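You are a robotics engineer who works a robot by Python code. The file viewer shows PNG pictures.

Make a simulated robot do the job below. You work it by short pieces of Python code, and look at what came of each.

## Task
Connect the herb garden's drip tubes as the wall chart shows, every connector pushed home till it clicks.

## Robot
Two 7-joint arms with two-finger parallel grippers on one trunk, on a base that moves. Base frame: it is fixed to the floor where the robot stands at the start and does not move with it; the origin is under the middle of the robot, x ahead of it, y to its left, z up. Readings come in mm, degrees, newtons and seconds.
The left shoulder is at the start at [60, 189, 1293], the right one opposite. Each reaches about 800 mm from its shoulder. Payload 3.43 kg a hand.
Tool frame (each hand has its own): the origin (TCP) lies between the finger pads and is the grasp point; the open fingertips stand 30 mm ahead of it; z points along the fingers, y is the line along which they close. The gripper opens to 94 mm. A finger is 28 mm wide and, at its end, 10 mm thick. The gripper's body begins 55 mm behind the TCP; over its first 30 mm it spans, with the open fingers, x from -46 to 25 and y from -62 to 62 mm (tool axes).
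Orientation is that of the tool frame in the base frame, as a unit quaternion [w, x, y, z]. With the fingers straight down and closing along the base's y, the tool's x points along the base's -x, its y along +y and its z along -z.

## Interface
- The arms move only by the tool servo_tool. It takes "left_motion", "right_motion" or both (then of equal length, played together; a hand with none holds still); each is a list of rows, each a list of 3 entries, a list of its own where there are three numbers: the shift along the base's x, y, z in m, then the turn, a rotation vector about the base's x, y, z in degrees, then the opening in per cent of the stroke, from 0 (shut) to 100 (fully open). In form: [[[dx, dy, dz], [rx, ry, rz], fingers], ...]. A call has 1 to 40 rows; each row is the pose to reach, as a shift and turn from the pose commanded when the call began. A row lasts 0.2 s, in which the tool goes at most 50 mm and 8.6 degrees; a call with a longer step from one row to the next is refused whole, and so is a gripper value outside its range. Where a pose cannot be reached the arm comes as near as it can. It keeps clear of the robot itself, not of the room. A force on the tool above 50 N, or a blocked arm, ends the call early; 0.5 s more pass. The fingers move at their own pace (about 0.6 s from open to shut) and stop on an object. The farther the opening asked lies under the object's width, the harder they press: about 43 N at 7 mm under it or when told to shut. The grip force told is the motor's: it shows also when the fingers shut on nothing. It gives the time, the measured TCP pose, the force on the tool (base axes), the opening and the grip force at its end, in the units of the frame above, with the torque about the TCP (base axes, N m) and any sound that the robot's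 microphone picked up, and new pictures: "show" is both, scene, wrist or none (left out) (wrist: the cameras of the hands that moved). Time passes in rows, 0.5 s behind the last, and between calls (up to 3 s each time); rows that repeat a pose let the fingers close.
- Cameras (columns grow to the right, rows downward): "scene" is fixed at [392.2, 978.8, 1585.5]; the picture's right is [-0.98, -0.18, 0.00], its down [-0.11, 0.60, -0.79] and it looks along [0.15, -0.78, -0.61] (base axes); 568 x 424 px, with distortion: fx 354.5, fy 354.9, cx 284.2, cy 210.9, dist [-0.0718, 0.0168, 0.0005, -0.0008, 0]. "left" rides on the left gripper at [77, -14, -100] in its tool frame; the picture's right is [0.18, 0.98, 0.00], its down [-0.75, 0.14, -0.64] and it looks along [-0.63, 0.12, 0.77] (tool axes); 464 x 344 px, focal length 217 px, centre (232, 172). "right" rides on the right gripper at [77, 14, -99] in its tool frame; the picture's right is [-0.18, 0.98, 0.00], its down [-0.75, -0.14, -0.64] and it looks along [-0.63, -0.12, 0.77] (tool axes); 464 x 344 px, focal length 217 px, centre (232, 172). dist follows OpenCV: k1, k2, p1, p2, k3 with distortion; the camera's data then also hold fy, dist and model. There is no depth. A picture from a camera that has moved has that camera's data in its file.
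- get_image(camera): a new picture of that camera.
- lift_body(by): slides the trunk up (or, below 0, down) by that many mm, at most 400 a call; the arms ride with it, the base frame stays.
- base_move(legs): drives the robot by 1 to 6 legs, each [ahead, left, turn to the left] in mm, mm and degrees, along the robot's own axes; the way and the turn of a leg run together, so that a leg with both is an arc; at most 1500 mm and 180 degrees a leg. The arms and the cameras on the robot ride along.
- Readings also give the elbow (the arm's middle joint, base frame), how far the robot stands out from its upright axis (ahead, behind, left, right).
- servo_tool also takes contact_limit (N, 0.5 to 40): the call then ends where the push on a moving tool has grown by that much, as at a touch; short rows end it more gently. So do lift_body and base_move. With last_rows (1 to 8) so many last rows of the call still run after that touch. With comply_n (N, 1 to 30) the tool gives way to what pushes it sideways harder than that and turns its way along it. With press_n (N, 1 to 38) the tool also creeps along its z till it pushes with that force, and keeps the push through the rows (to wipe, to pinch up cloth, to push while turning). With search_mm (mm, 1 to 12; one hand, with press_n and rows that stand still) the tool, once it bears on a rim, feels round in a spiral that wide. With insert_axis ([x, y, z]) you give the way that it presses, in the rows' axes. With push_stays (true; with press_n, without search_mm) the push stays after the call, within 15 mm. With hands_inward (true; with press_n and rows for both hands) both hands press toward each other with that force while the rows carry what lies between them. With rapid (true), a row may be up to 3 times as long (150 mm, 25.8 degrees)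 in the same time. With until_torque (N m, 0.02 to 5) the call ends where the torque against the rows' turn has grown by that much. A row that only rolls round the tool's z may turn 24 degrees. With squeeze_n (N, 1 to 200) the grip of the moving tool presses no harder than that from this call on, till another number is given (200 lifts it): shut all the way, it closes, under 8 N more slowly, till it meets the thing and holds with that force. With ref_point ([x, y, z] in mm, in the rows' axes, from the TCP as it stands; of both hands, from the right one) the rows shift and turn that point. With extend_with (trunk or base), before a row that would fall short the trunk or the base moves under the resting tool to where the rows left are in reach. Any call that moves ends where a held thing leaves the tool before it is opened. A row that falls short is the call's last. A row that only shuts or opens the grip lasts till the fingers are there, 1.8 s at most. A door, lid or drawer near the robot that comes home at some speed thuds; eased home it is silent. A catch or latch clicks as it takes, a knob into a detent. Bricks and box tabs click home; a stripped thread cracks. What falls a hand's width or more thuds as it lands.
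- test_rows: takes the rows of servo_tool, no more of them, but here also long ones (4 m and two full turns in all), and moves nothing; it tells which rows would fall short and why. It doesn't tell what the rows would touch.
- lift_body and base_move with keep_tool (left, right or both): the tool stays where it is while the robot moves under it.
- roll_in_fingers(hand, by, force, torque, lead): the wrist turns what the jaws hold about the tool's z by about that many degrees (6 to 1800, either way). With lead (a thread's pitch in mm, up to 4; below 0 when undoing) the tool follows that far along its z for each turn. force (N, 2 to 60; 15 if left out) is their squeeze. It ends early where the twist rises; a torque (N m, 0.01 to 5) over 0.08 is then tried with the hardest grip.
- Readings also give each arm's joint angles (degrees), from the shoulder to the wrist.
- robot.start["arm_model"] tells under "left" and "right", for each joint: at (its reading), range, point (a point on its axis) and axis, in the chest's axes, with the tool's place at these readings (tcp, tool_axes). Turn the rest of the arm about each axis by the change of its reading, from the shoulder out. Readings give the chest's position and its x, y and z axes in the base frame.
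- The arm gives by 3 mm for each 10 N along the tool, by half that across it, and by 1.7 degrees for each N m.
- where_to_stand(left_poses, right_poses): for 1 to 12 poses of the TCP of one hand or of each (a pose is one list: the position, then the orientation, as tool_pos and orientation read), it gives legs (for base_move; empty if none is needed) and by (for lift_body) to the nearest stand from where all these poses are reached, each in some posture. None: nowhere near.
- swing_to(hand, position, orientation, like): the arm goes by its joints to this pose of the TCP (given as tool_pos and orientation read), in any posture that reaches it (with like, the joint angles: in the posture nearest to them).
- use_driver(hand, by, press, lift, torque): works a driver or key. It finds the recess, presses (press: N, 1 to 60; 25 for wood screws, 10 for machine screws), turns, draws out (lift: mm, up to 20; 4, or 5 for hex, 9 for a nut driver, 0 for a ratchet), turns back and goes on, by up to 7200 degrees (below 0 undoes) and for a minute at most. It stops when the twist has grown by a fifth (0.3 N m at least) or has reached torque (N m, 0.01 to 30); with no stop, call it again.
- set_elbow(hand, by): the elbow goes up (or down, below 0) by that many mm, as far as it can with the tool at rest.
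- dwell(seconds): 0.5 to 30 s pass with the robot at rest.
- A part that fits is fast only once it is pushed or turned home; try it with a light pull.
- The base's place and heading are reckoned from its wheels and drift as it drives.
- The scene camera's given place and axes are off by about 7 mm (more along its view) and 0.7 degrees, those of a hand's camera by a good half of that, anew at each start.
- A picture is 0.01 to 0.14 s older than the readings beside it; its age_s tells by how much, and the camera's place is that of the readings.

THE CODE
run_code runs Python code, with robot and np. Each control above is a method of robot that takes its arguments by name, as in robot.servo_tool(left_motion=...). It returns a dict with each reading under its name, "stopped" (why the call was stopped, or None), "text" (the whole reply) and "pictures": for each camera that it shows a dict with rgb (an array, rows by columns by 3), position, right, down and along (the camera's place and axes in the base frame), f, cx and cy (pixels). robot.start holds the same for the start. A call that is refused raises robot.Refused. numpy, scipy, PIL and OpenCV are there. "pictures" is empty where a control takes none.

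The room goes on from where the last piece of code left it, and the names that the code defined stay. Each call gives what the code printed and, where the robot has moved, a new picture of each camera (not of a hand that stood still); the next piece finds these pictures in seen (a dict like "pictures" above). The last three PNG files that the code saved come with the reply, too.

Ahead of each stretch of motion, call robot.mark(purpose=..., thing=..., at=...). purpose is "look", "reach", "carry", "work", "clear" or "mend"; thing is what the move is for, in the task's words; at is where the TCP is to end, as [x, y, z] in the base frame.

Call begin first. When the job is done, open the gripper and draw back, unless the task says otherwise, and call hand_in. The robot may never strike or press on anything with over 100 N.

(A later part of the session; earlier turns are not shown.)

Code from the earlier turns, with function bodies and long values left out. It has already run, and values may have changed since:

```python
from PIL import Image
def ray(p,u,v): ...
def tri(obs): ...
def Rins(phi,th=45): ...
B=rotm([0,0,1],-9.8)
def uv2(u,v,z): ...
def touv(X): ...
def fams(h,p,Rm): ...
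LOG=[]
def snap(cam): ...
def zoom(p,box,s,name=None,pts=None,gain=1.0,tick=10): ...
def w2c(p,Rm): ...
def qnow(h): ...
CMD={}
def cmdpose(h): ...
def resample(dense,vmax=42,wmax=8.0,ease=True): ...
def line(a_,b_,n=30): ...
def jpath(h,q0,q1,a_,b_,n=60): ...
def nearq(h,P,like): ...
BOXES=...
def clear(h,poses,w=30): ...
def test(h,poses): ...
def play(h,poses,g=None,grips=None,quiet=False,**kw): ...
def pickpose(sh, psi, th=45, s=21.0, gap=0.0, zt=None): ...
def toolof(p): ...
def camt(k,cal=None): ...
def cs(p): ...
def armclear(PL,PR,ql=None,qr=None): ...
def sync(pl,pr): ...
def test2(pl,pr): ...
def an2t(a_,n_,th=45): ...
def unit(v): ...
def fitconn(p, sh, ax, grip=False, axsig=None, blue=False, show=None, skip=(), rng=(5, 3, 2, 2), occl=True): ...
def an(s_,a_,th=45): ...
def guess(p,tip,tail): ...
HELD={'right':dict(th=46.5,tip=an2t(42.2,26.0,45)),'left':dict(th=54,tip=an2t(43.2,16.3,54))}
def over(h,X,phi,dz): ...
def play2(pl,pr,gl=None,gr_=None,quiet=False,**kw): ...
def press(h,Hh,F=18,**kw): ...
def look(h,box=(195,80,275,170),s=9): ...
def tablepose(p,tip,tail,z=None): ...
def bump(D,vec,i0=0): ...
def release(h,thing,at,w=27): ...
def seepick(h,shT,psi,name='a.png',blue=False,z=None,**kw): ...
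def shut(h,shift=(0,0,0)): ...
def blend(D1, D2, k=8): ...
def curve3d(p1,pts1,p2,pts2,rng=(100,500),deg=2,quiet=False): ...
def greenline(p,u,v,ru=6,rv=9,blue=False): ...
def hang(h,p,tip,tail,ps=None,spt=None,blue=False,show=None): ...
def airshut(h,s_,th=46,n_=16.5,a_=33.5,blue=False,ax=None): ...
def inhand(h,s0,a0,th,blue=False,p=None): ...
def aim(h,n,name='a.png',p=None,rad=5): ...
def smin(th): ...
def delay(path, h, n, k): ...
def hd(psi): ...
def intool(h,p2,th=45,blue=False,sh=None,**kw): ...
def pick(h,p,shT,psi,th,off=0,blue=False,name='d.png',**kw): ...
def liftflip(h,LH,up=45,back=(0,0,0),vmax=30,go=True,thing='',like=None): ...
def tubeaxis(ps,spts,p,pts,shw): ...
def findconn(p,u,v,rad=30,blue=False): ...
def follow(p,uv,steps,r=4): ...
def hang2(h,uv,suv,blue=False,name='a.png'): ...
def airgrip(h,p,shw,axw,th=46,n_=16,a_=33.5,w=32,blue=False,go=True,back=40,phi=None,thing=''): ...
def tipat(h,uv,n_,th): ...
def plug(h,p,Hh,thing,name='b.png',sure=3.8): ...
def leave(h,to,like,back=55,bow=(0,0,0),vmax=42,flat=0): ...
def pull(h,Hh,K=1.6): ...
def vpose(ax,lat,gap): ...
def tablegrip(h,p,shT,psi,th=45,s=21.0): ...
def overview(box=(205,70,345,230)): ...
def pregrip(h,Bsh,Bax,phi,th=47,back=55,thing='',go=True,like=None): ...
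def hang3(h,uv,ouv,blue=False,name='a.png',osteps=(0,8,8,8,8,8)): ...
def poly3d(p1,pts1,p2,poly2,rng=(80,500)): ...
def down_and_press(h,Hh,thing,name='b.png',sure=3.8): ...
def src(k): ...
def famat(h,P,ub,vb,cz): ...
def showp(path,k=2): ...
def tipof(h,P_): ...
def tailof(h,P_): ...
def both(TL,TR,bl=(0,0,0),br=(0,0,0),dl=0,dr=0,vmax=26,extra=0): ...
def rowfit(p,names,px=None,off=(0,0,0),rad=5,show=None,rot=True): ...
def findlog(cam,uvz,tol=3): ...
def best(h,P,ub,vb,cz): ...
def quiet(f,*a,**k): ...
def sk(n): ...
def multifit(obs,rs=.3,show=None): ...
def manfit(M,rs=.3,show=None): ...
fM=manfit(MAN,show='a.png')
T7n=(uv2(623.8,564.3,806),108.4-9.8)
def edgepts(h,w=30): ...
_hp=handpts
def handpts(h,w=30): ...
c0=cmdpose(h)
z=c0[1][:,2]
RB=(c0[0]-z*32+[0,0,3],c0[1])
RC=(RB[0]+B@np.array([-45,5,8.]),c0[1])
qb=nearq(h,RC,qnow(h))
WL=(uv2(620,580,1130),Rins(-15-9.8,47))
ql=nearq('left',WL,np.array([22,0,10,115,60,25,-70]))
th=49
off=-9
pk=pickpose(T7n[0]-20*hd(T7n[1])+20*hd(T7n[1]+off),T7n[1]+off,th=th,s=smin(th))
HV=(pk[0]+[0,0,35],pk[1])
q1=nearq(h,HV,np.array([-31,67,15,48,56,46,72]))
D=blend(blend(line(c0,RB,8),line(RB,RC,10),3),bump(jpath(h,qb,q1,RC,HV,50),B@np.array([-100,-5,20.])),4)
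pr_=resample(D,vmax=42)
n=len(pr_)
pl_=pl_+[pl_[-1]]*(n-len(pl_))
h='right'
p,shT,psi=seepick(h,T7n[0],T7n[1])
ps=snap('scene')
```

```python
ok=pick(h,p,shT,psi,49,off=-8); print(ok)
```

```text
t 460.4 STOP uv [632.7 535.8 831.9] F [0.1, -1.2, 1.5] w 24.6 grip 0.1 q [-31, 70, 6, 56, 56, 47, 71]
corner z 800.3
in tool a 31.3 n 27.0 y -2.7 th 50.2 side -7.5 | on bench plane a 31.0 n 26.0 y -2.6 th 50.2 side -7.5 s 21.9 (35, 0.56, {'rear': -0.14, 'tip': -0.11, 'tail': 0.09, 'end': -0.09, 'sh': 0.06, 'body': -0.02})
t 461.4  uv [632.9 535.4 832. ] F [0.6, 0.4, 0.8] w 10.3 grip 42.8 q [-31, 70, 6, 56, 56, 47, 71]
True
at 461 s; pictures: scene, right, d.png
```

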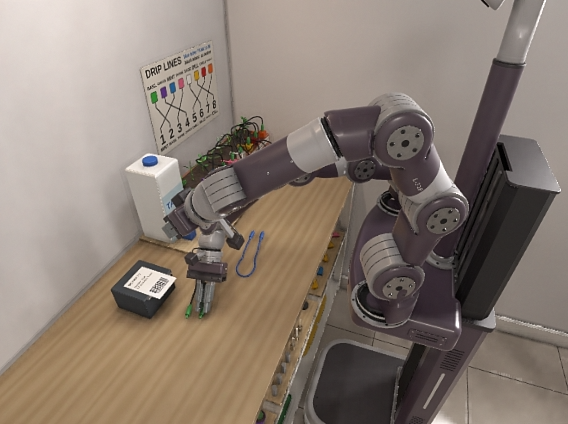

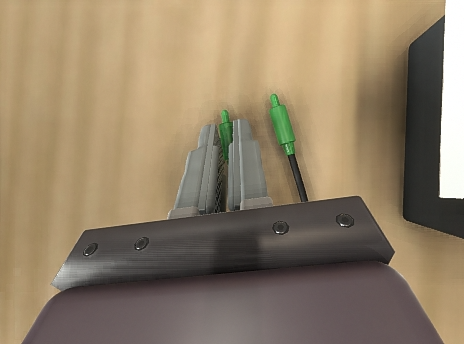

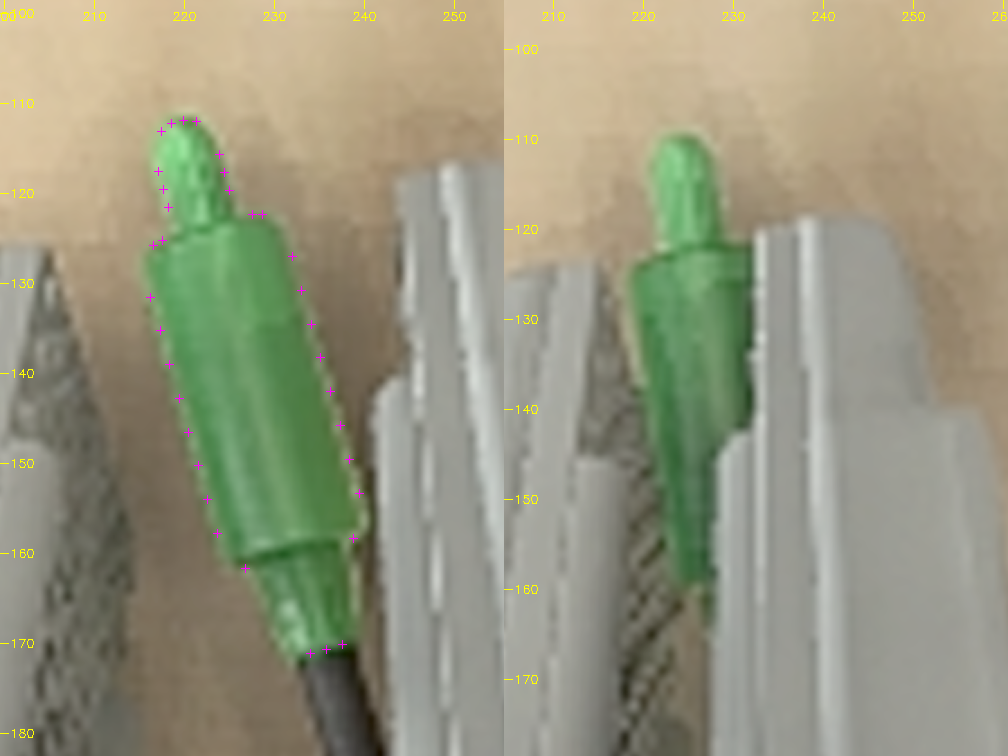

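```python
HELD[h]['tip']=tipat(h,(224.4,109.8),25.6,49); print(HELD[h]['th'],an(HELD[h]['tip'],an2t(1,0,49),49))
LH=over(h,uv2(625,150,1104),10,0); print(fams(h,*w2c(*LH)))
c0=cmdpose(h); U=(c0[0]+B@np.array([-5,-8,40.]),c0[1])
q0=nearq(h,U,qnow(h)); q1=nearq(h,LH,np.array([0,-8,15,117,30,12,-35])); print(q0,q1)
D2=jpath(h,q0,q1,U,LH,60)
for bw in ([-110,30,50],[-120,40,70]):
    path=resample(blend(line(c0,U,9),bump(D2,B@np.array(bw,float)),5),vmax=28); t=test(h,path); print(len(path),t,[int(armclear(cmdpose('left'),P_)) for P_ in path[::2]])
    showp(path,2)
```

```text
50 a 41.7 n 25.6 y 0.0 th 49.0 side 0.0
[([2, -8, 6, 127, 55, 11, -62], 9), ([2, -8, 6, 127, -125, -11, 118], 9)]
[-30.6  62.    7.9  61.1  55.8  47.7  71.6] [  1.8  -8.3   5.6 126.7  54.6  11.1 -61.7]
21 every row is in reach [92, 46, 39, 42, 65, 107, 143, 183, 226, 267, 298]
[631.2 532.7 845.5] tail [632. 531. 819.] ax [-0.18, 0.98, 0.02] z [-0.11, 0.65, -0.76]
[623.7 515.9 898.2] tail [627. 514. 872.] ax [-0.21, 0.98, 0.0] z [-0.06, 0.65, -0.76]
[614.1 492.2 947.8] tail [623. 491. 923.] ax [-0.29, 0.96, -0.06] z [0.04, 0.64, -0.77]
[602.9 463.8 994.6] tail [616. 462. 972.] ax [-0.34, 0.93, -0.15] z [0.15, 0.62, -0.77]
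[ 592.1  430.2 1037.9] tail [ 610.  429. 1018.] ax [-0.38, 0.88, -0.28] z [0.25, 0.59, -0.77]
[ 583.4  390.6 1076.3] tail [ 605.  389. 1061.] ax [-0.38, 0.82, -0.43] z [0.35, 0.55, -0.76]
[ 578.9  344.9 1108. ] tail [ 603.  344. 1097.] ax [-0.35, 0.73, -0.59] z [0.45, 0.49, -0.75]
[ 579.6  294.1 1131. ] tail [ 605.  294. 1125.] ax [-0.28, 0.59, -0.76] z [0.55, 0.41, -0.73]
[ 585.1  240.1 1144. ] tail [ 611.  241. 1142.] ax [-0.19, 0.41, -0.89] z [0.63, 0.32, -0.7]
[ 593.2  185.3 1147.5] tail [ 619.  188. 1148.] ax [-0.08, 0.19, -0.98] z [0.71, 0.22, -0.67]
[ 599.1  145.4 1145.2] tail [ 625.  150. 1148.] ax [-0.0, -0.0, -1.0] z [0.75, 0.13, -0.64]
22 every row is in reach [92, 45, 32, 29, 47, 88, 122, 161, 206, 247, 288]
[631.2 532.7 845.4] tail [632. 531. 819.] ax [-0.18, 0.98, 0.02] z [-0.11, 0.65, -0.76]
[622.7 518.6 898.1] tail [626. 517. 872.] ax [-0.21, 0.98, 0.0] z [-0.07, 0.65, -0.76]
[611.6 499.8 948.9] tail [620. 498. 924.] ax [-0.28, 0.96, -0.05] z [0.03, 0.64, -0.77]
[599.1 476.6 997.5] tail [612. 475. 974.] ax [-0.33, 0.93, -0.13] z [0.12, 0.63, -0.77]
[ 586.6  447.9 1043.1] tail [ 603.  447. 1023.] ax [-0.37, 0.9, -0.24] z [0.22, 0.6, -0.77]
[ 576.2  412.6 1084.3] tail [ 597.  411. 1067.] ax [-0.38, 0.84, -0.38] z [0.32, 0.56, -0.76]
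[ 570.   369.7 1118.5] tail [ 593.  369. 1106.] ax [-0.36, 0.76, -0.54] z [0.42, 0.51, -0.75]
[ 569.7  320.1 1142.6] tail [ 595.  320. 1135.] ax [-0.3, 0.64, -0.71] z [0.52, 0.44, -0.74]
[ 575.6  266.6 1154.8] tail [ 602.  267. 1151.] ax [-0.22, 0.48, -0.85] z [0.6, 0.36, -0.71]
[ 585.5  212.3 1155.7] tail [ 612.  214. 1156.] ax [-0.12, 0.28, -0.95] z [0.68, 0.26, -0.68]
[ 596.5  158.6 1148.3] tail [ 623.  163. 1150.] ax [-0.02, 0.06, -1.0] z [0.74, 0.16, -0.65]
at 461 s; pictures: scene
```

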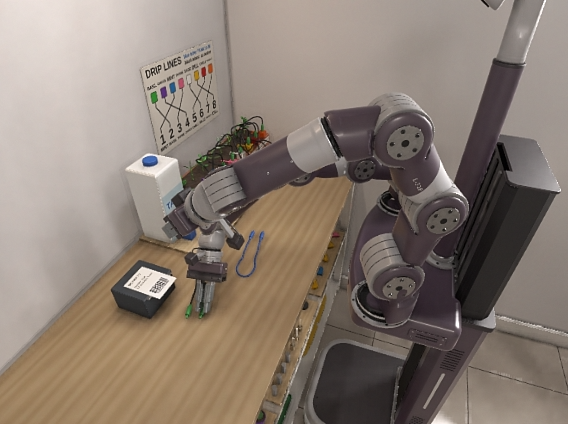

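```python
LH=over(h,uv2(615,150,1104),10,0); q1=nearq(h,LH,np.array([0,-8,15,117,30,12,-35])); D2=jpath(h,q0,q1,U,LH,60)
path=resample(blend(line(c0,U,9),bump(D2,B@np.array([-135,35,65.])),5),vmax=26); t=test(h,path); ac=min(int(armclear(cmdpose('left'),P_)) for P_ in path); print(len(path),t,ac,q1)
if 'every row' in t and ac>20:
    robot.mark(purpose='carry',thing='drip tube for BASIL',at=[float(x) for x in LH[0]]); r=play(h,path)
```

```text
24 every row is in reach 34 [  1.9 -10.1   5.6 128.5  54.7  11.2 -61.9]
t 467.2  uv [ 589.2  146.7 1144.1] F [-0.7, -0.3, -0.9] w 10.3 grip 43.3 q [2, -19, 21, 119, 44, 12, -50]
    err [ 0.4  1.3 -1.1] 0.23
at 467 s; pictures: scene, right
```

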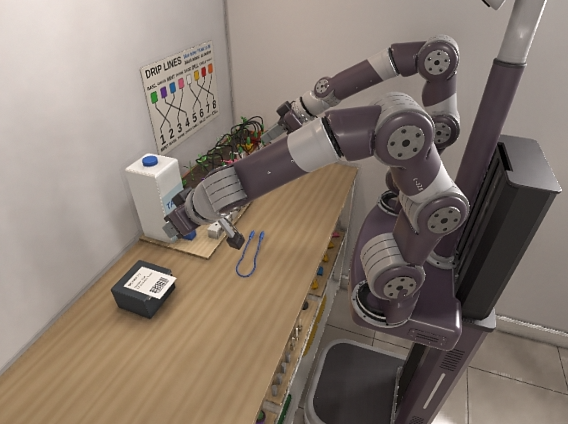

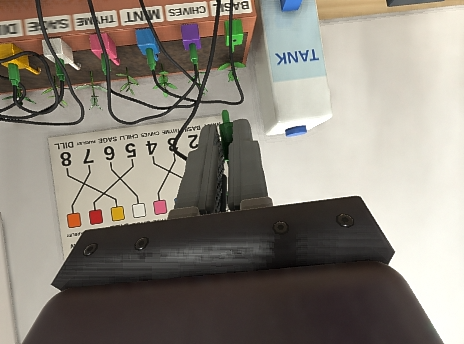

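```python
ps,pl,pr=overview((195,100,305,240))
zoom(pr,(120,0,280,200),6,'c.png',gain=1.3)
```

```text
at 471 s; pictures: a.png, b.png, c.png
```

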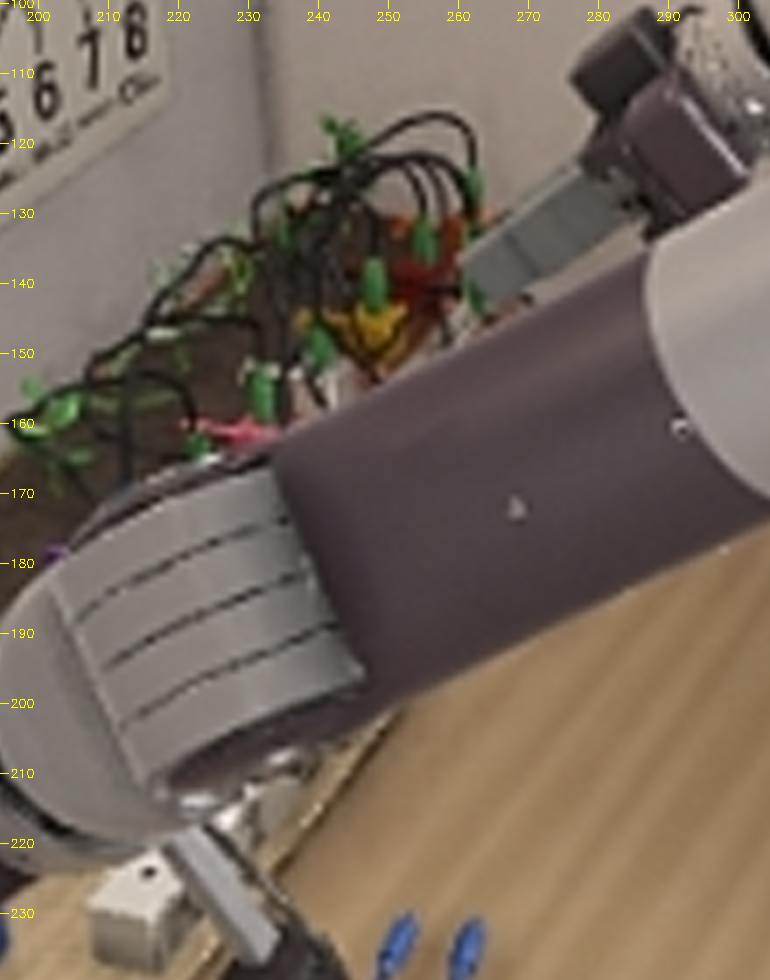

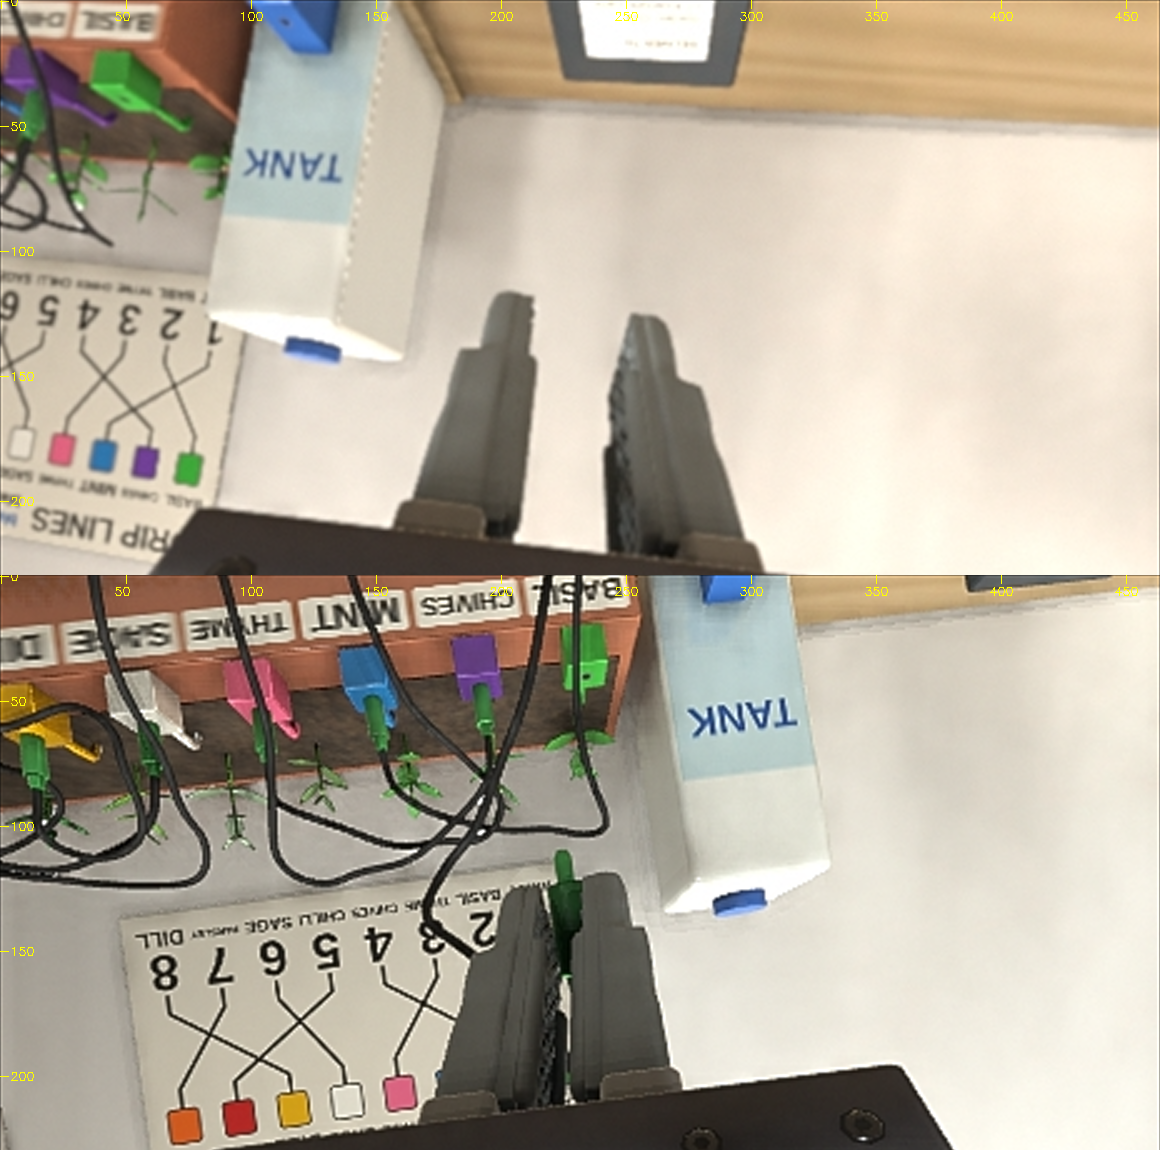

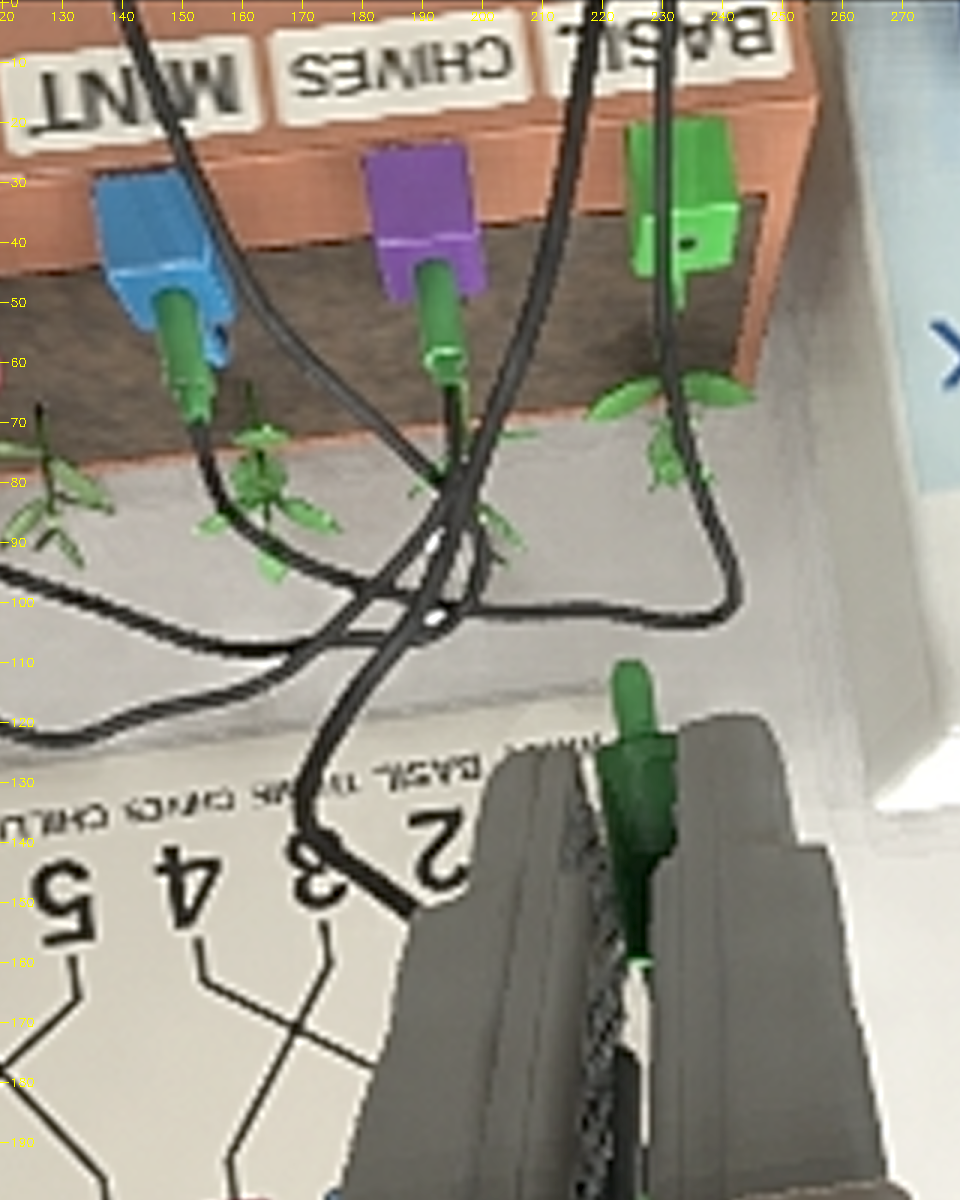

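```python
cR,cS=cs(pr),cs(ps)
zoom(ps,(222,112,272,168),16,'a.png',gain=1.6)
X=poly3d(cR,[(218,1),(215,20),(211,42),(205,60),(198,78),(190,102),(177,120),(170.5,135),(180,146),(188,152)],cS,[(236,175),(235,162),(235,150),(237.5,138),(242,129),(248,123.5),(254,122),(260,124),(262.5,130)],rng=(120,330))
```

```text
(218, 1) [684.5 166.1 967.9] 9.2
(215, 20) [696.9 161.  978.5] 4.0
(211, 42) [706.7 153.5 996.1] 0.2
(205, 60) [ 711.7  143.8 1013.1] 0.2
(198, 78) [ 716.4  132.7 1030.8] 0.1
(190, 102) [ 721.   119.  1056.1] 0.0
(177, 120) [ 722.5  100.5 1075.1] 0.0
(170.5, 135) [ 719.4   91.1 1092.6] 0.0
(180, 146) [ 707.6  102.3 1108.9] 0.1
(188, 152) [ 700.2  111.2 1117.9] 0.1
at 471 s; pictures: a.png
```

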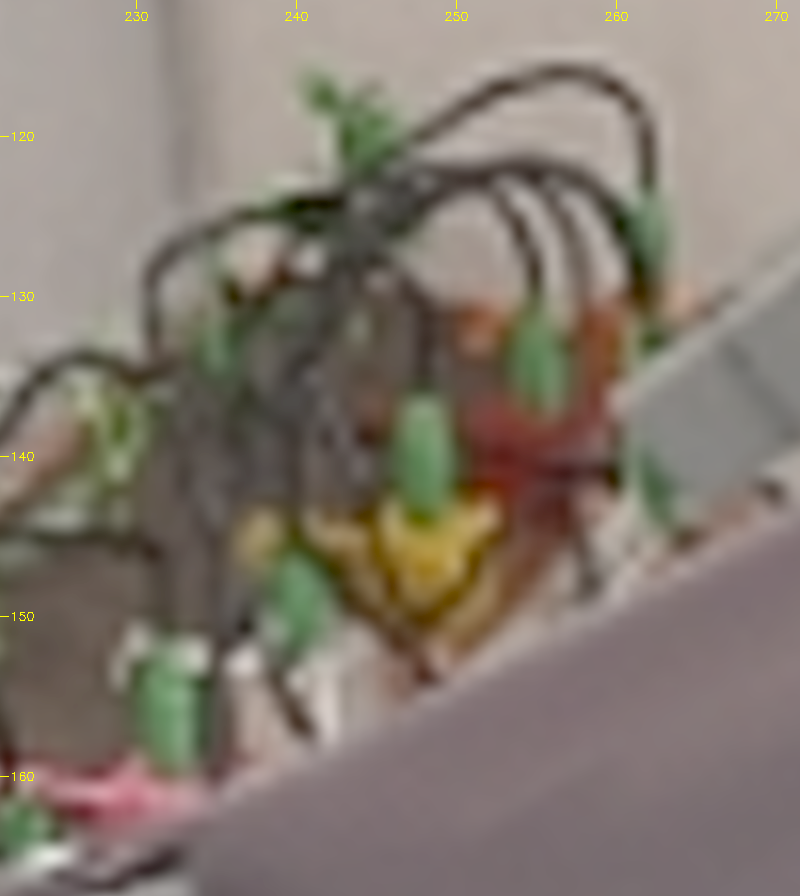

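```python
Bsh=uv2(687,178,908); Bax=B@unit(np.array([-.17,.17,-.97]))
for phi in (-25,-40,-55):
    print(phi,end=' '); pregrip('left',Bsh,Bax,phi,back=65,go=False)
```

```text
-25 15 [([-37, 40, 13, 80, -36, 17, 42], 37), ([-37, 40, 13, 80, 144, -17, -138], 19)] {'manifold': (68, 15)} arms 9 -7 every row is in reach
-40 15 [([-32, 40, 13, 80, 14, 14, -21], 38)] {'manifold': (64, 15)} arms 44 18 every row is in reach
-55 14 [([-28, 39, 18, 73, 40, 26, -59], 29), ([-28, 39, 18, 73, -140, -26, 121], 23)] {'manifold': (61, 14)} arms 72 46 every row is in reach
at 471 s; pictures: scene
```

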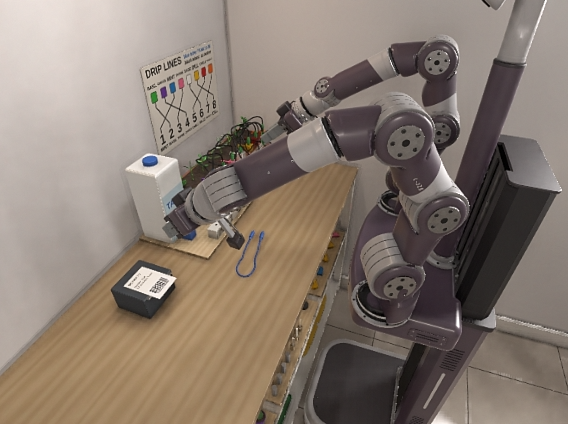

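```python
r=pregrip('left',Bsh,Bax,-55,back=65,thing='free connector of the drip tube for BASIL')
h='left'; p=snap(h); zoom(p,(170,80,300,220),7,'a.png',gain=1.3)
```

```text
14 [([-28, 39, 18, 73, 40, 26, -59], 29), ([-28, 39, 18, 73, -140, -26, 121], 23)] {'manifold': (61, 14)} arms 72 46 every row is in reach
t 474.7  uv [647.1 238.3 959.4] F [0.6, -0.2, 0.3] w 42.8 grip 0.0 q [-23, 19, 38, 76, 46, 26, -68]
    err [-0.2  1.6 -0.3] 0.33
at 475 s; pictures: scene, left, a.png
```

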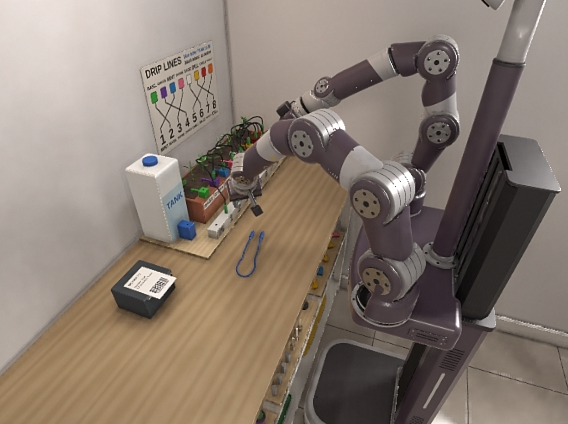

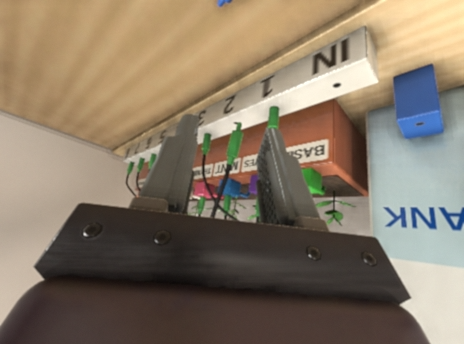

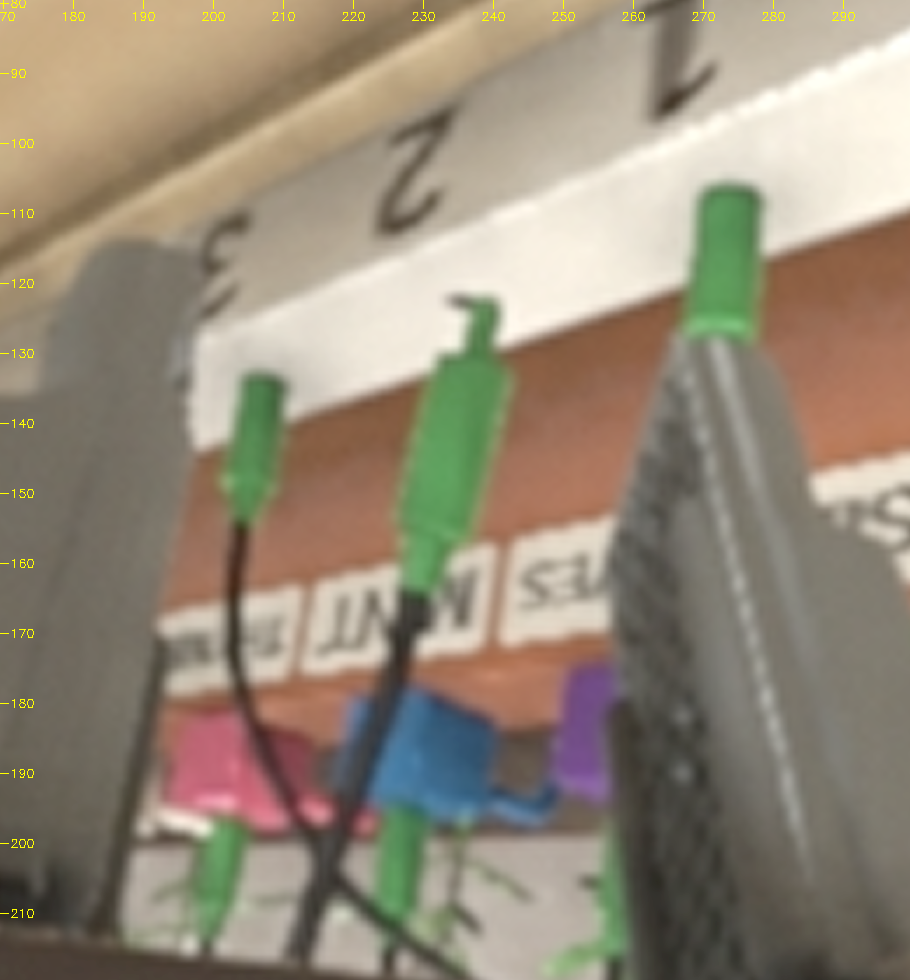

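```python
p=snap(h); pr=snap('right'); c_=cs(p); T,Rm=toolof(p)
sh_=[]; s_,ax_,info=fitconn(p,*guess(p,np.array([239.2,122.3]),np.array([229.3,164.3])),axsig=6,show=sh_,rng=(2.5,2,1.5,1.5)); mono=(T+Rm@s_,Rm@ax_); print('mono',touv(mono[0]),np.round(touv(mono[1]*100)),an(s_,ax_,47),info)
hp=[(228.5,167),(226,175),(222.5,185),(218.7,195),(215,205),(212.5,214)]; op=follow(pr,(218,2),[0,8,8,8,8],3); print(op)
X=curve3d(p,hp,pr,op,rng=(100,350),deg=2); d=unit(X[0]-X[-1]); print('tube dir',np.round(touv(d*100)),'sh->tube',np.round(touv(unit(mono[0]-X[0])*100)))
Image.fromarray(np.hstack([sh_[0],zoom(pr,(176,0,260,126),6,pts=op)])).save('a.png')
```

```text
mono [701.3 179.6 894.8] [ -8.  25. -97.] a 44.0 n 92.1 y 12.8 th 47.8 side 7.0 (35, 0.76, {'rear': -0.32, 'tip': 0.38, 'tail': -0.04, 'end': -0.01, 'sh': -1.1, 'body': 0.04})
[(217.04770017035776, 2.0), (215.87414965986395, 10.0), (214.01373626373626, 18.0), (211.87500000000003, 26.0), (210.872, 34.0)]
(228.5, 167) [704.1 172.2 931. ] [221.7 -19.3] 0.0
(226, 175) [705.1 169.2 938.7] [220.  -11.6] 0.0
(222.5, 185) [705.7 165.7 948.5] [218.2  -2.3] 0.1
(218.7, 195) [706.  161.9 958.5] [216.2   6.8] 0.0
(215, 205) [706.3 158.5 968.4] [214.4  15.9] 0.0
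(212.5, 214) [707.8 155.1 977.1] [212.6  24.6] 0.0
tube dir [ -8.  34. -94.] sh->tube [ -7.  20. -98.]
at 475 s; pictures: a.png
```

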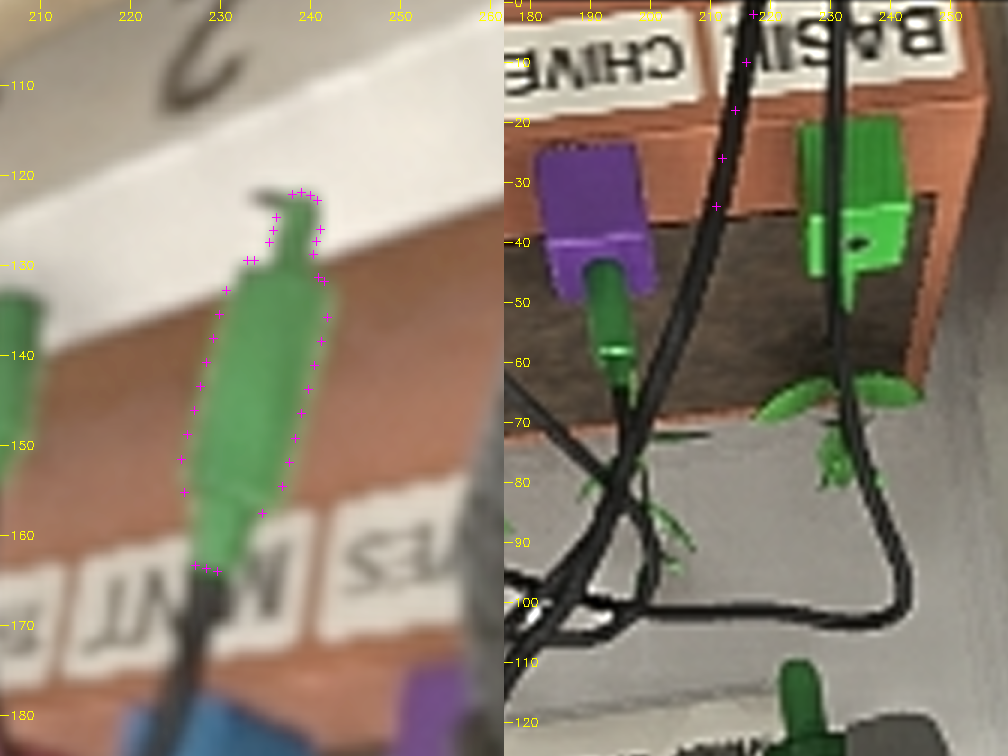

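```python
shw=uv2(701.3,181.6,895.6); axw=B@unit(np.array([-.078,.275,-.958]))
res=airgrip(h,p,shw,axw,th=47,n_=17,a_=33.5,w=30,thing='free connector of the drip tube for BASIL')
```

```text
6 arms 36 {'manifold': (52, 5), 'planter': (58, 5), 'drip': (62, 5)}
every row is in reach
t 476.5  uv [694.5 186.9 933.4] F [-0.5, -0.4, -0.1] w 30.6 grip 0.0 q [-29, 38, 25, 66, 25, 23, -49]
expected a 33.5 n 17.2 y -0.6 th 46.7 side -0.1 | fit a 35.6 n 23.7 y -0.4 th 51.5 side -2.9 (35, 0.68, {'rear': 0.66, 'tip': 0.18, 'tail': -0.52, 'end': 0.04, 'sh': -0.78, 'body': 0.22})
at 477 s; pictures: scene, left, b.png
```

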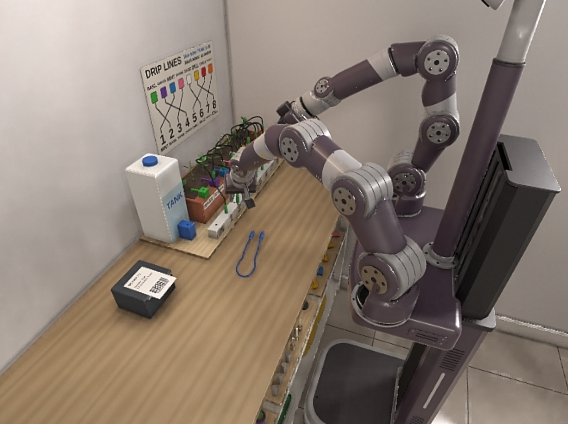

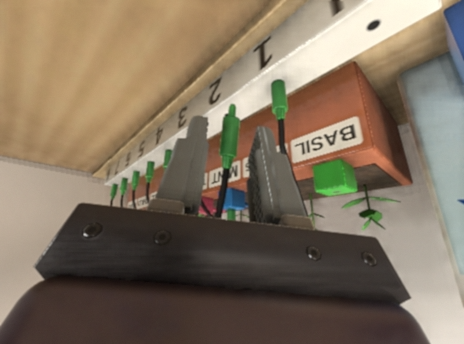

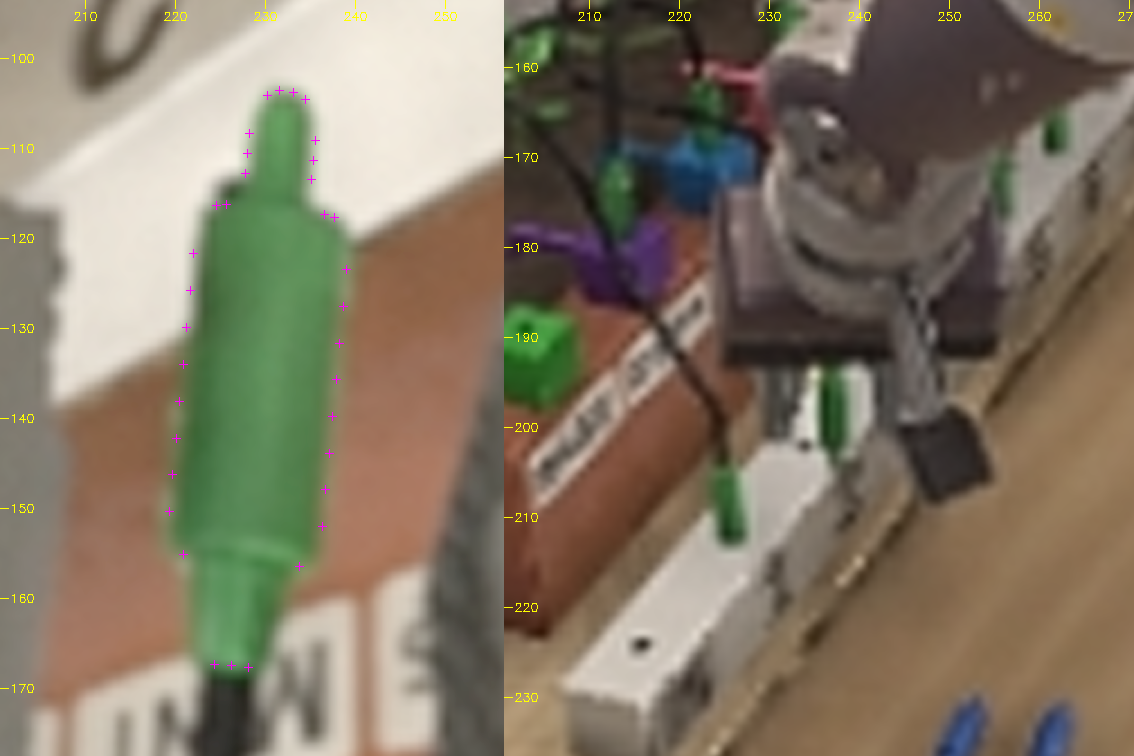

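```python
tp=tipat(h,(232.3,103.8),21.7,47); s_=tp-9.9*an2t(1,0,48); print(an(s_,an2t(1,0,47),47))
out=airshut(h,s_,47,17,33.8)
Image.fromarray(look(h,(205,90,261,174))).save('a.png')
```

```text
a 35.0 n 21.9 y -1.0 th 47.0 side 0.0
t 478.1  uv [695.6 181.1 928.6] F [0.3, -0.3, -0.6] w 10.4 grip 43.0 q [-29, 38, 25, 65, 25, 23, -49]
in hand a 36.8 n 23.2 y 0.7 th 47.0 side 0.5 (14, 0.36, {'end': -0.0, 'sh': 0.07, 'tip': 0.02})
at 478 s; pictures: scene, left, a.png
```

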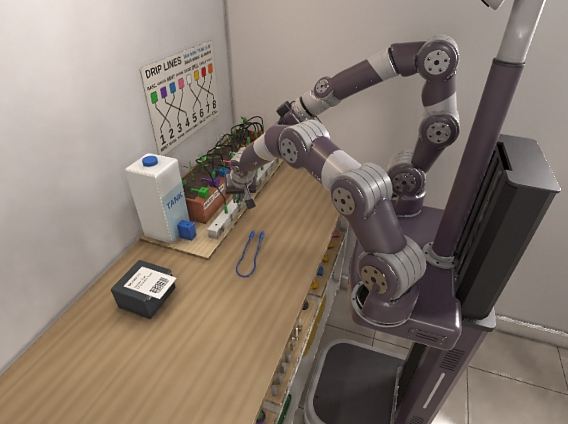

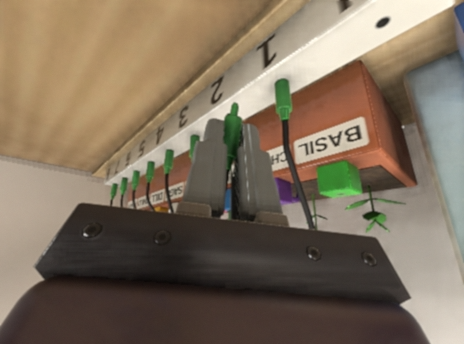

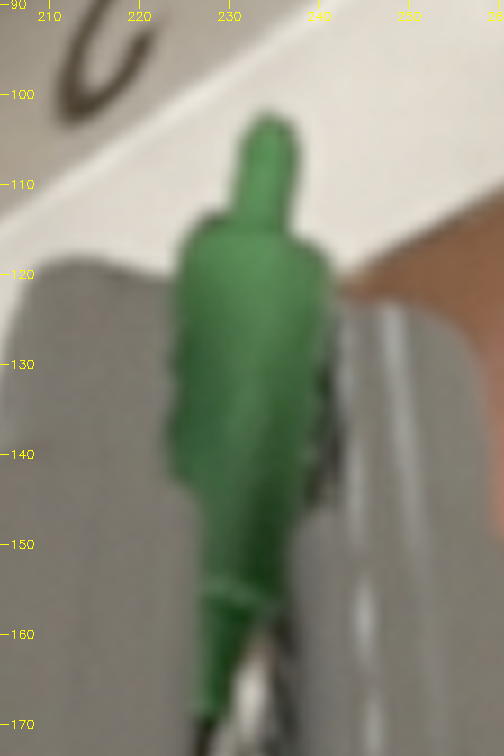

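```python
HELD['left']=dict(th=48,tip=tipat('left',(234.4,102.2),16.5,47)); print(an(HELD['left']['tip'],an2t(1,0,47),47))
ps=snap('scene')
MI=quiet(poly3d,cs(pr),[(230.5,2),(230.3,25),(230.5,45),(232,65),(237,82),(242,97),(238,103),(220,102),(200,101)],cs(ps),[(224.5,204),(222,196),(217,187),(211,177),(205,168),(199,163),(196,160),(200,157),(207,154),(214,153),(220,155)],rng=(200,450))
print([np.round(touv(x)).tolist() for x in MI])
for ph in (-35,-45,-55):
    P=over('left',fM('green'),ph,-10); print(ph,fams('left',*w2c(*P)),clear('left',[P],24))
ph=-42; TL=over('left',fM('green'),ph,21); W1=over('left',uv2(718,245,945),-48,0); W2=over('left',uv2(778,238,960),ph,0); TR=over('right',uv2(676,85,905),5,0)
a_=resample(blend(blend(line(cmdpose('left'),W1,20),line(W1,W2,14),6),line(W2,TL,14),6),vmax=17,wmax=5); b_=resample(bump(line(cmdpose('right'),TR,40),B@np.array([-15,-25,10.])),vmax=22,wmax=6)
n=max(len(a_),len(b_)); PL=delay(a_,'left',n,0); PR=delay(b_,'right',n,0)
print(n,[int(armclear(x,y)) for x,y in zip(PL,PR)],[int(np.linalg.norm(tailof('left',x)-tailof('right',y))) for x,y in zip(PL,PR)]); test2(PL,PR)
for x,y in zip(PL,PR): print(touv(tipof('left',x)),touv(tipof('right',y)))
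```

```text
a 44.3 n 16.5 y -0.2 th 47.0 side 0.0
[[750.0, 187.0, 919.0], [763.0, 184.0, 941.0], [775.0, 182.0, 961.0], [788.0, 181.0, 985.0], [796.0, 186.0, 1008.0], [810.0, 193.0, 1027.0], [824.0, 186.0, 1031.0], [847.0, 158.0, 1018.0], [856.0, 122.0, 1008.0]]
-35 [([-23, 47, 24, 50, 37, 14, -44], 40), ([-23, 53, 9, 62, -134, -12, 127], 29)] {'planter': (28, 0), 'drip': (2, 0), 'tank': (11, 0)}
-45 [([-20, 53, 13, 54, 54, 22, -69], 32), ([-20, 53, 13, 54, -126, -22, 111], 38)] {'planter': (28, 0), 'drip': (2, 0), 'tank': (0, 0)}
-55 [([-18, 60, 5, 52, 55, 33, -77], 21), ([-18, 55, 20, 40, -128, -35, 107], 35)] {'planter': (28, 0), 'drip': (3, 0), 'tank': (0, 0)}
13 [44, 63, 64, 70, 82, 97, 106, 108, 108, 106, 103, 101, 100] [231, 214, 200, 191, 187, 189, 192, 195, 196, 194, 190, 187, 186]
arms [44, 70, 106, 106, 100] L {'manifold': (54, 0), 'planter': (59, 12), 'drip': (33, 12), 'tank': (10, 12)} R {}
every row is in reach
[703.8 185.3 887.7] [ 615.6  143.8 1096.7]
[706.4 196.5 898.3] [ 617.   132.1 1082.6]
[709.1 207.7 909. ] [ 618.8  120.5 1067.4]
[712.5 218.7 920. ] [ 621.4  110.  1051.5]
[718.3 228.7 931.3] [ 625.   101.1 1035. ]
[728.9 236.2 942.4] [ 629.6   94.  1017.9]
[743.9 240.  950.1] [ 635.3   88.9 1000.4]
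[760.4 239.  955. ] [641.7  85.6 982.7]
[776.5 233.4 956.7] [648.8  83.9 965.1]
[790.6 224.1 955.9] [656.4  83.4 947.6]
[802.7 212.6 953.1] [664.3  83.7 930.2]
[814.3 200.7 949.8] [672.   84.5 913.6]
[820.1 194.7 948.2] [676.  85. 905.]
at 478 s; pictures: scene
```

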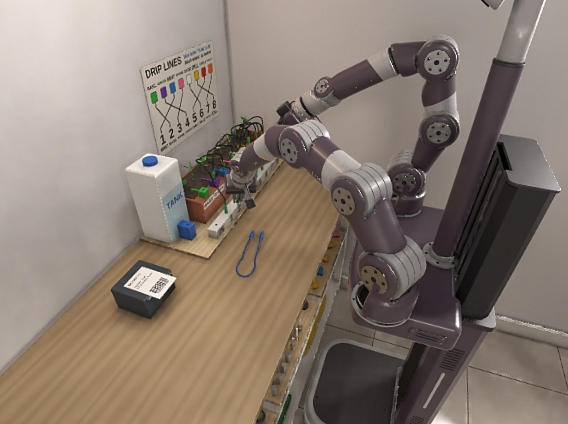

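```python
plq=LOG[findlog('left',np.array([619.2,581.9,1130.4]))[-1]]; plw=LOG[findlog('left',np.array([677.5,163.5,991.5]))[-1]]; prq=pr
Image.fromarray(np.hstack([zoom(ps,(118,145,193,250),7,gain=.8),zoom(plq,(75,45,170,150),7,gain=.7),zoom(prq,(255,40,340,145),7,gain=.8)])).save('a.png')
cam=camt('left')
for uv in ((80,204),(377,237),(34,268),(411,298)):
    o,d=ray(cam,*uv); print(uv,'at z=-55',o+d*(-55-o[2])/d[2],'at x=25',o+d*(25-o[0])/d[0])
```

```text
(80, 204) at z=-55 [ 23.8 -45.5 -55. ] at x=25 [ 25.  -44.7 -55.9]
(377, 237) at z=-55 [ 24.7  46.  -55. ] at x=25 [ 25.   45.7 -55.2]
(34, 268) at z=-55 [-20.1 -73.4 -55. ] at x=25 [ 25.  -44.9 -73.8]
(411, 298) at z=-55 [-18.4  92.7 -55. ] at x=25 [ 25.   45.3 -73.4]
at 478 s; pictures: a.png
```

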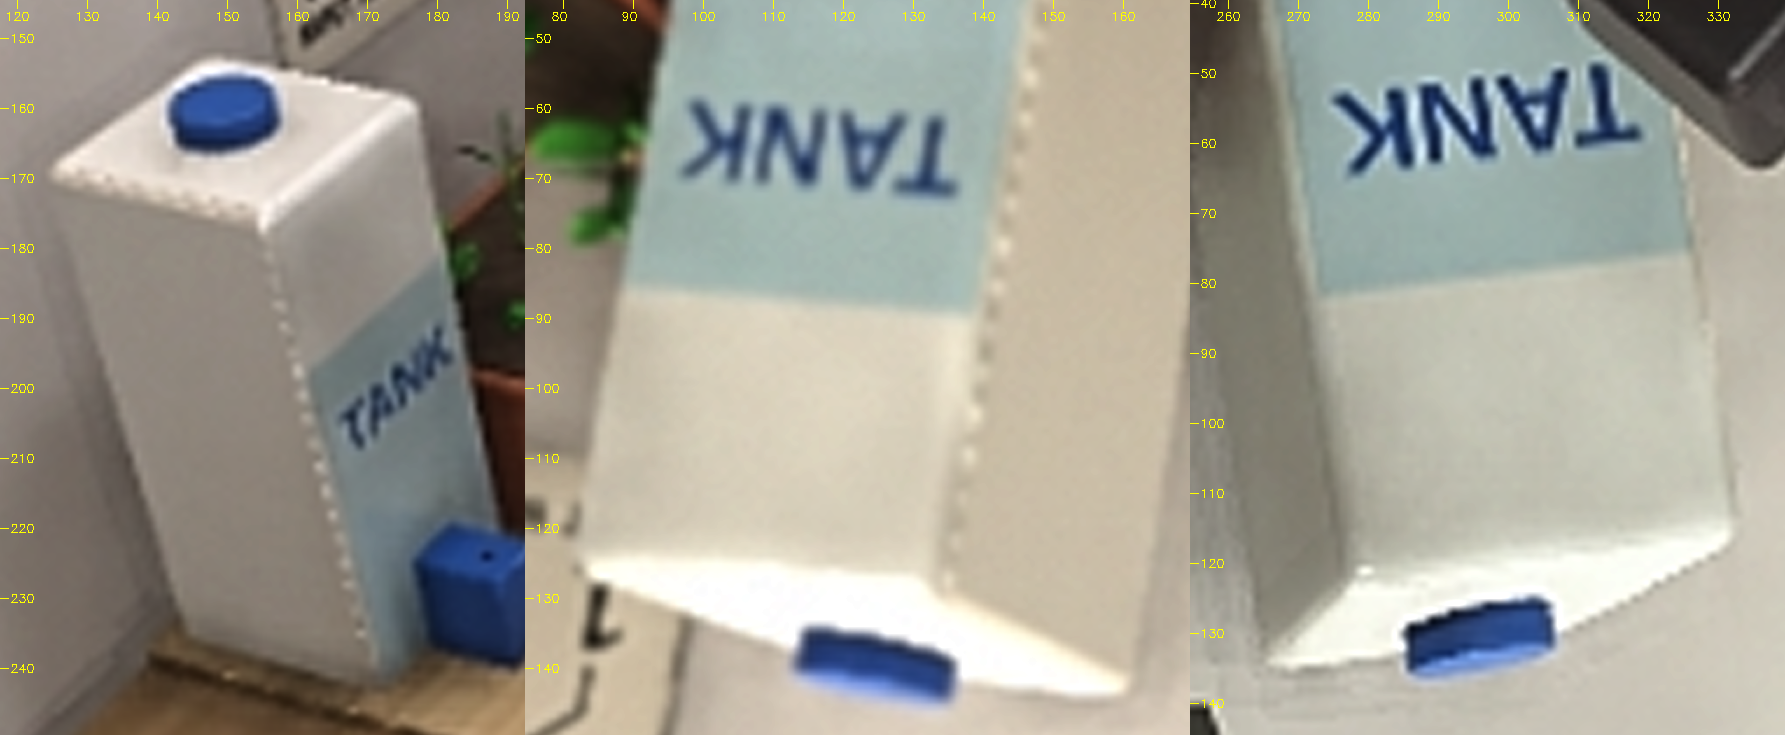

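```python
for nm,a1,a2 in [('band -v',(89.5,85.7),(273.3,82)),('band +v',(138.3,89.5),(325.5,75.3)),('top -v',(83,125.5),(278,122)),('top +v',(133.5,128),(332,116))]:
    X,rr=tri([(cs(plq),*a1),(cs(prq),*a2)]); print(nm,touv(X),rr)
def edgepts(h,w=30):
    yw=max(47,w/2+15); return np.array([[x,y,z] for y in(-yw,yw) for z in(-55,-70,-85) for x in np.linspace(-46,25,12)],float)
def handpts(h,w=30):
    P=_hp(h,w).copy(); m=np.abs(P[:,1])==62; P[m,1]=np.sign(P[m,1])*max(47,w/2+15); return np.vstack([P,edgepts(h,w)])
```

```text
band -v [851.3 258.4 993.3] [array([-0. , -0.1]), array([0. , 0.1])]
band +v [852.4 357.3 992.5] [array([-0. , -0.1]), array([-0. ,  0.1])]
top -v [ 854.1  256.9 1067.7] [array([-0. , -0.8]), array([0.1, 0.8])]
top +v [ 854.5  359.4 1065.9] [array([-0.1,  1.3]), array([-0. , -1.3])]
at 478 s; pictures: none, as the robot has not moved
```

```python
BOXES['tank']=([850,252,780],[950,364,1072]); BOXES['tankout']=([805,294,780],[850,326,868])
cl=clear('left',PL+[over('left',fM('green'),ph,-10)],24); print(cl)
if cl.get('tank',(99,))[0]>15:
    robot.mark(purpose='carry',thing='drip tube connector to the BASIL dripper',at=[float(x) for x in TL[0]])
    r=play2(PL,PR)
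    h='left'; p,Hh,bu=aim(h,'green',rad=6)
    ps=snap('scene'); zoom(ps,(150,100,290,240),6.5,'b.png')
```

```text
{'manifold': (53, 0), 'planter': (28, 13), 'drip': (2, 13), 'tank': (19, 12)}
left t 481.7  uv [807.8 207.8 993.3] F [0.1, 1.3, -0.3] w 10.4 grip 42.8 q [-21, 47, 20, 50, 42, 23, -54]
    err [0.6 1.3 1.1] 0.48
right t 481.7  uv [649.9  83.7 946.9] F [-0.1, 0.2, -0.4] w 10.3 grip 43.5 q [11, -16, 78, 82, 137, 18, -148]
    err [0.3 1.  0.7] 0.45
green pred [227.7  71.3] seen [236.1  72.2] seen-model [3.  4.8 0. ] tip-hole [-0.4  2.3 20.7]
at 482 s; pictures: scene, right, left, a.png, b.png
```

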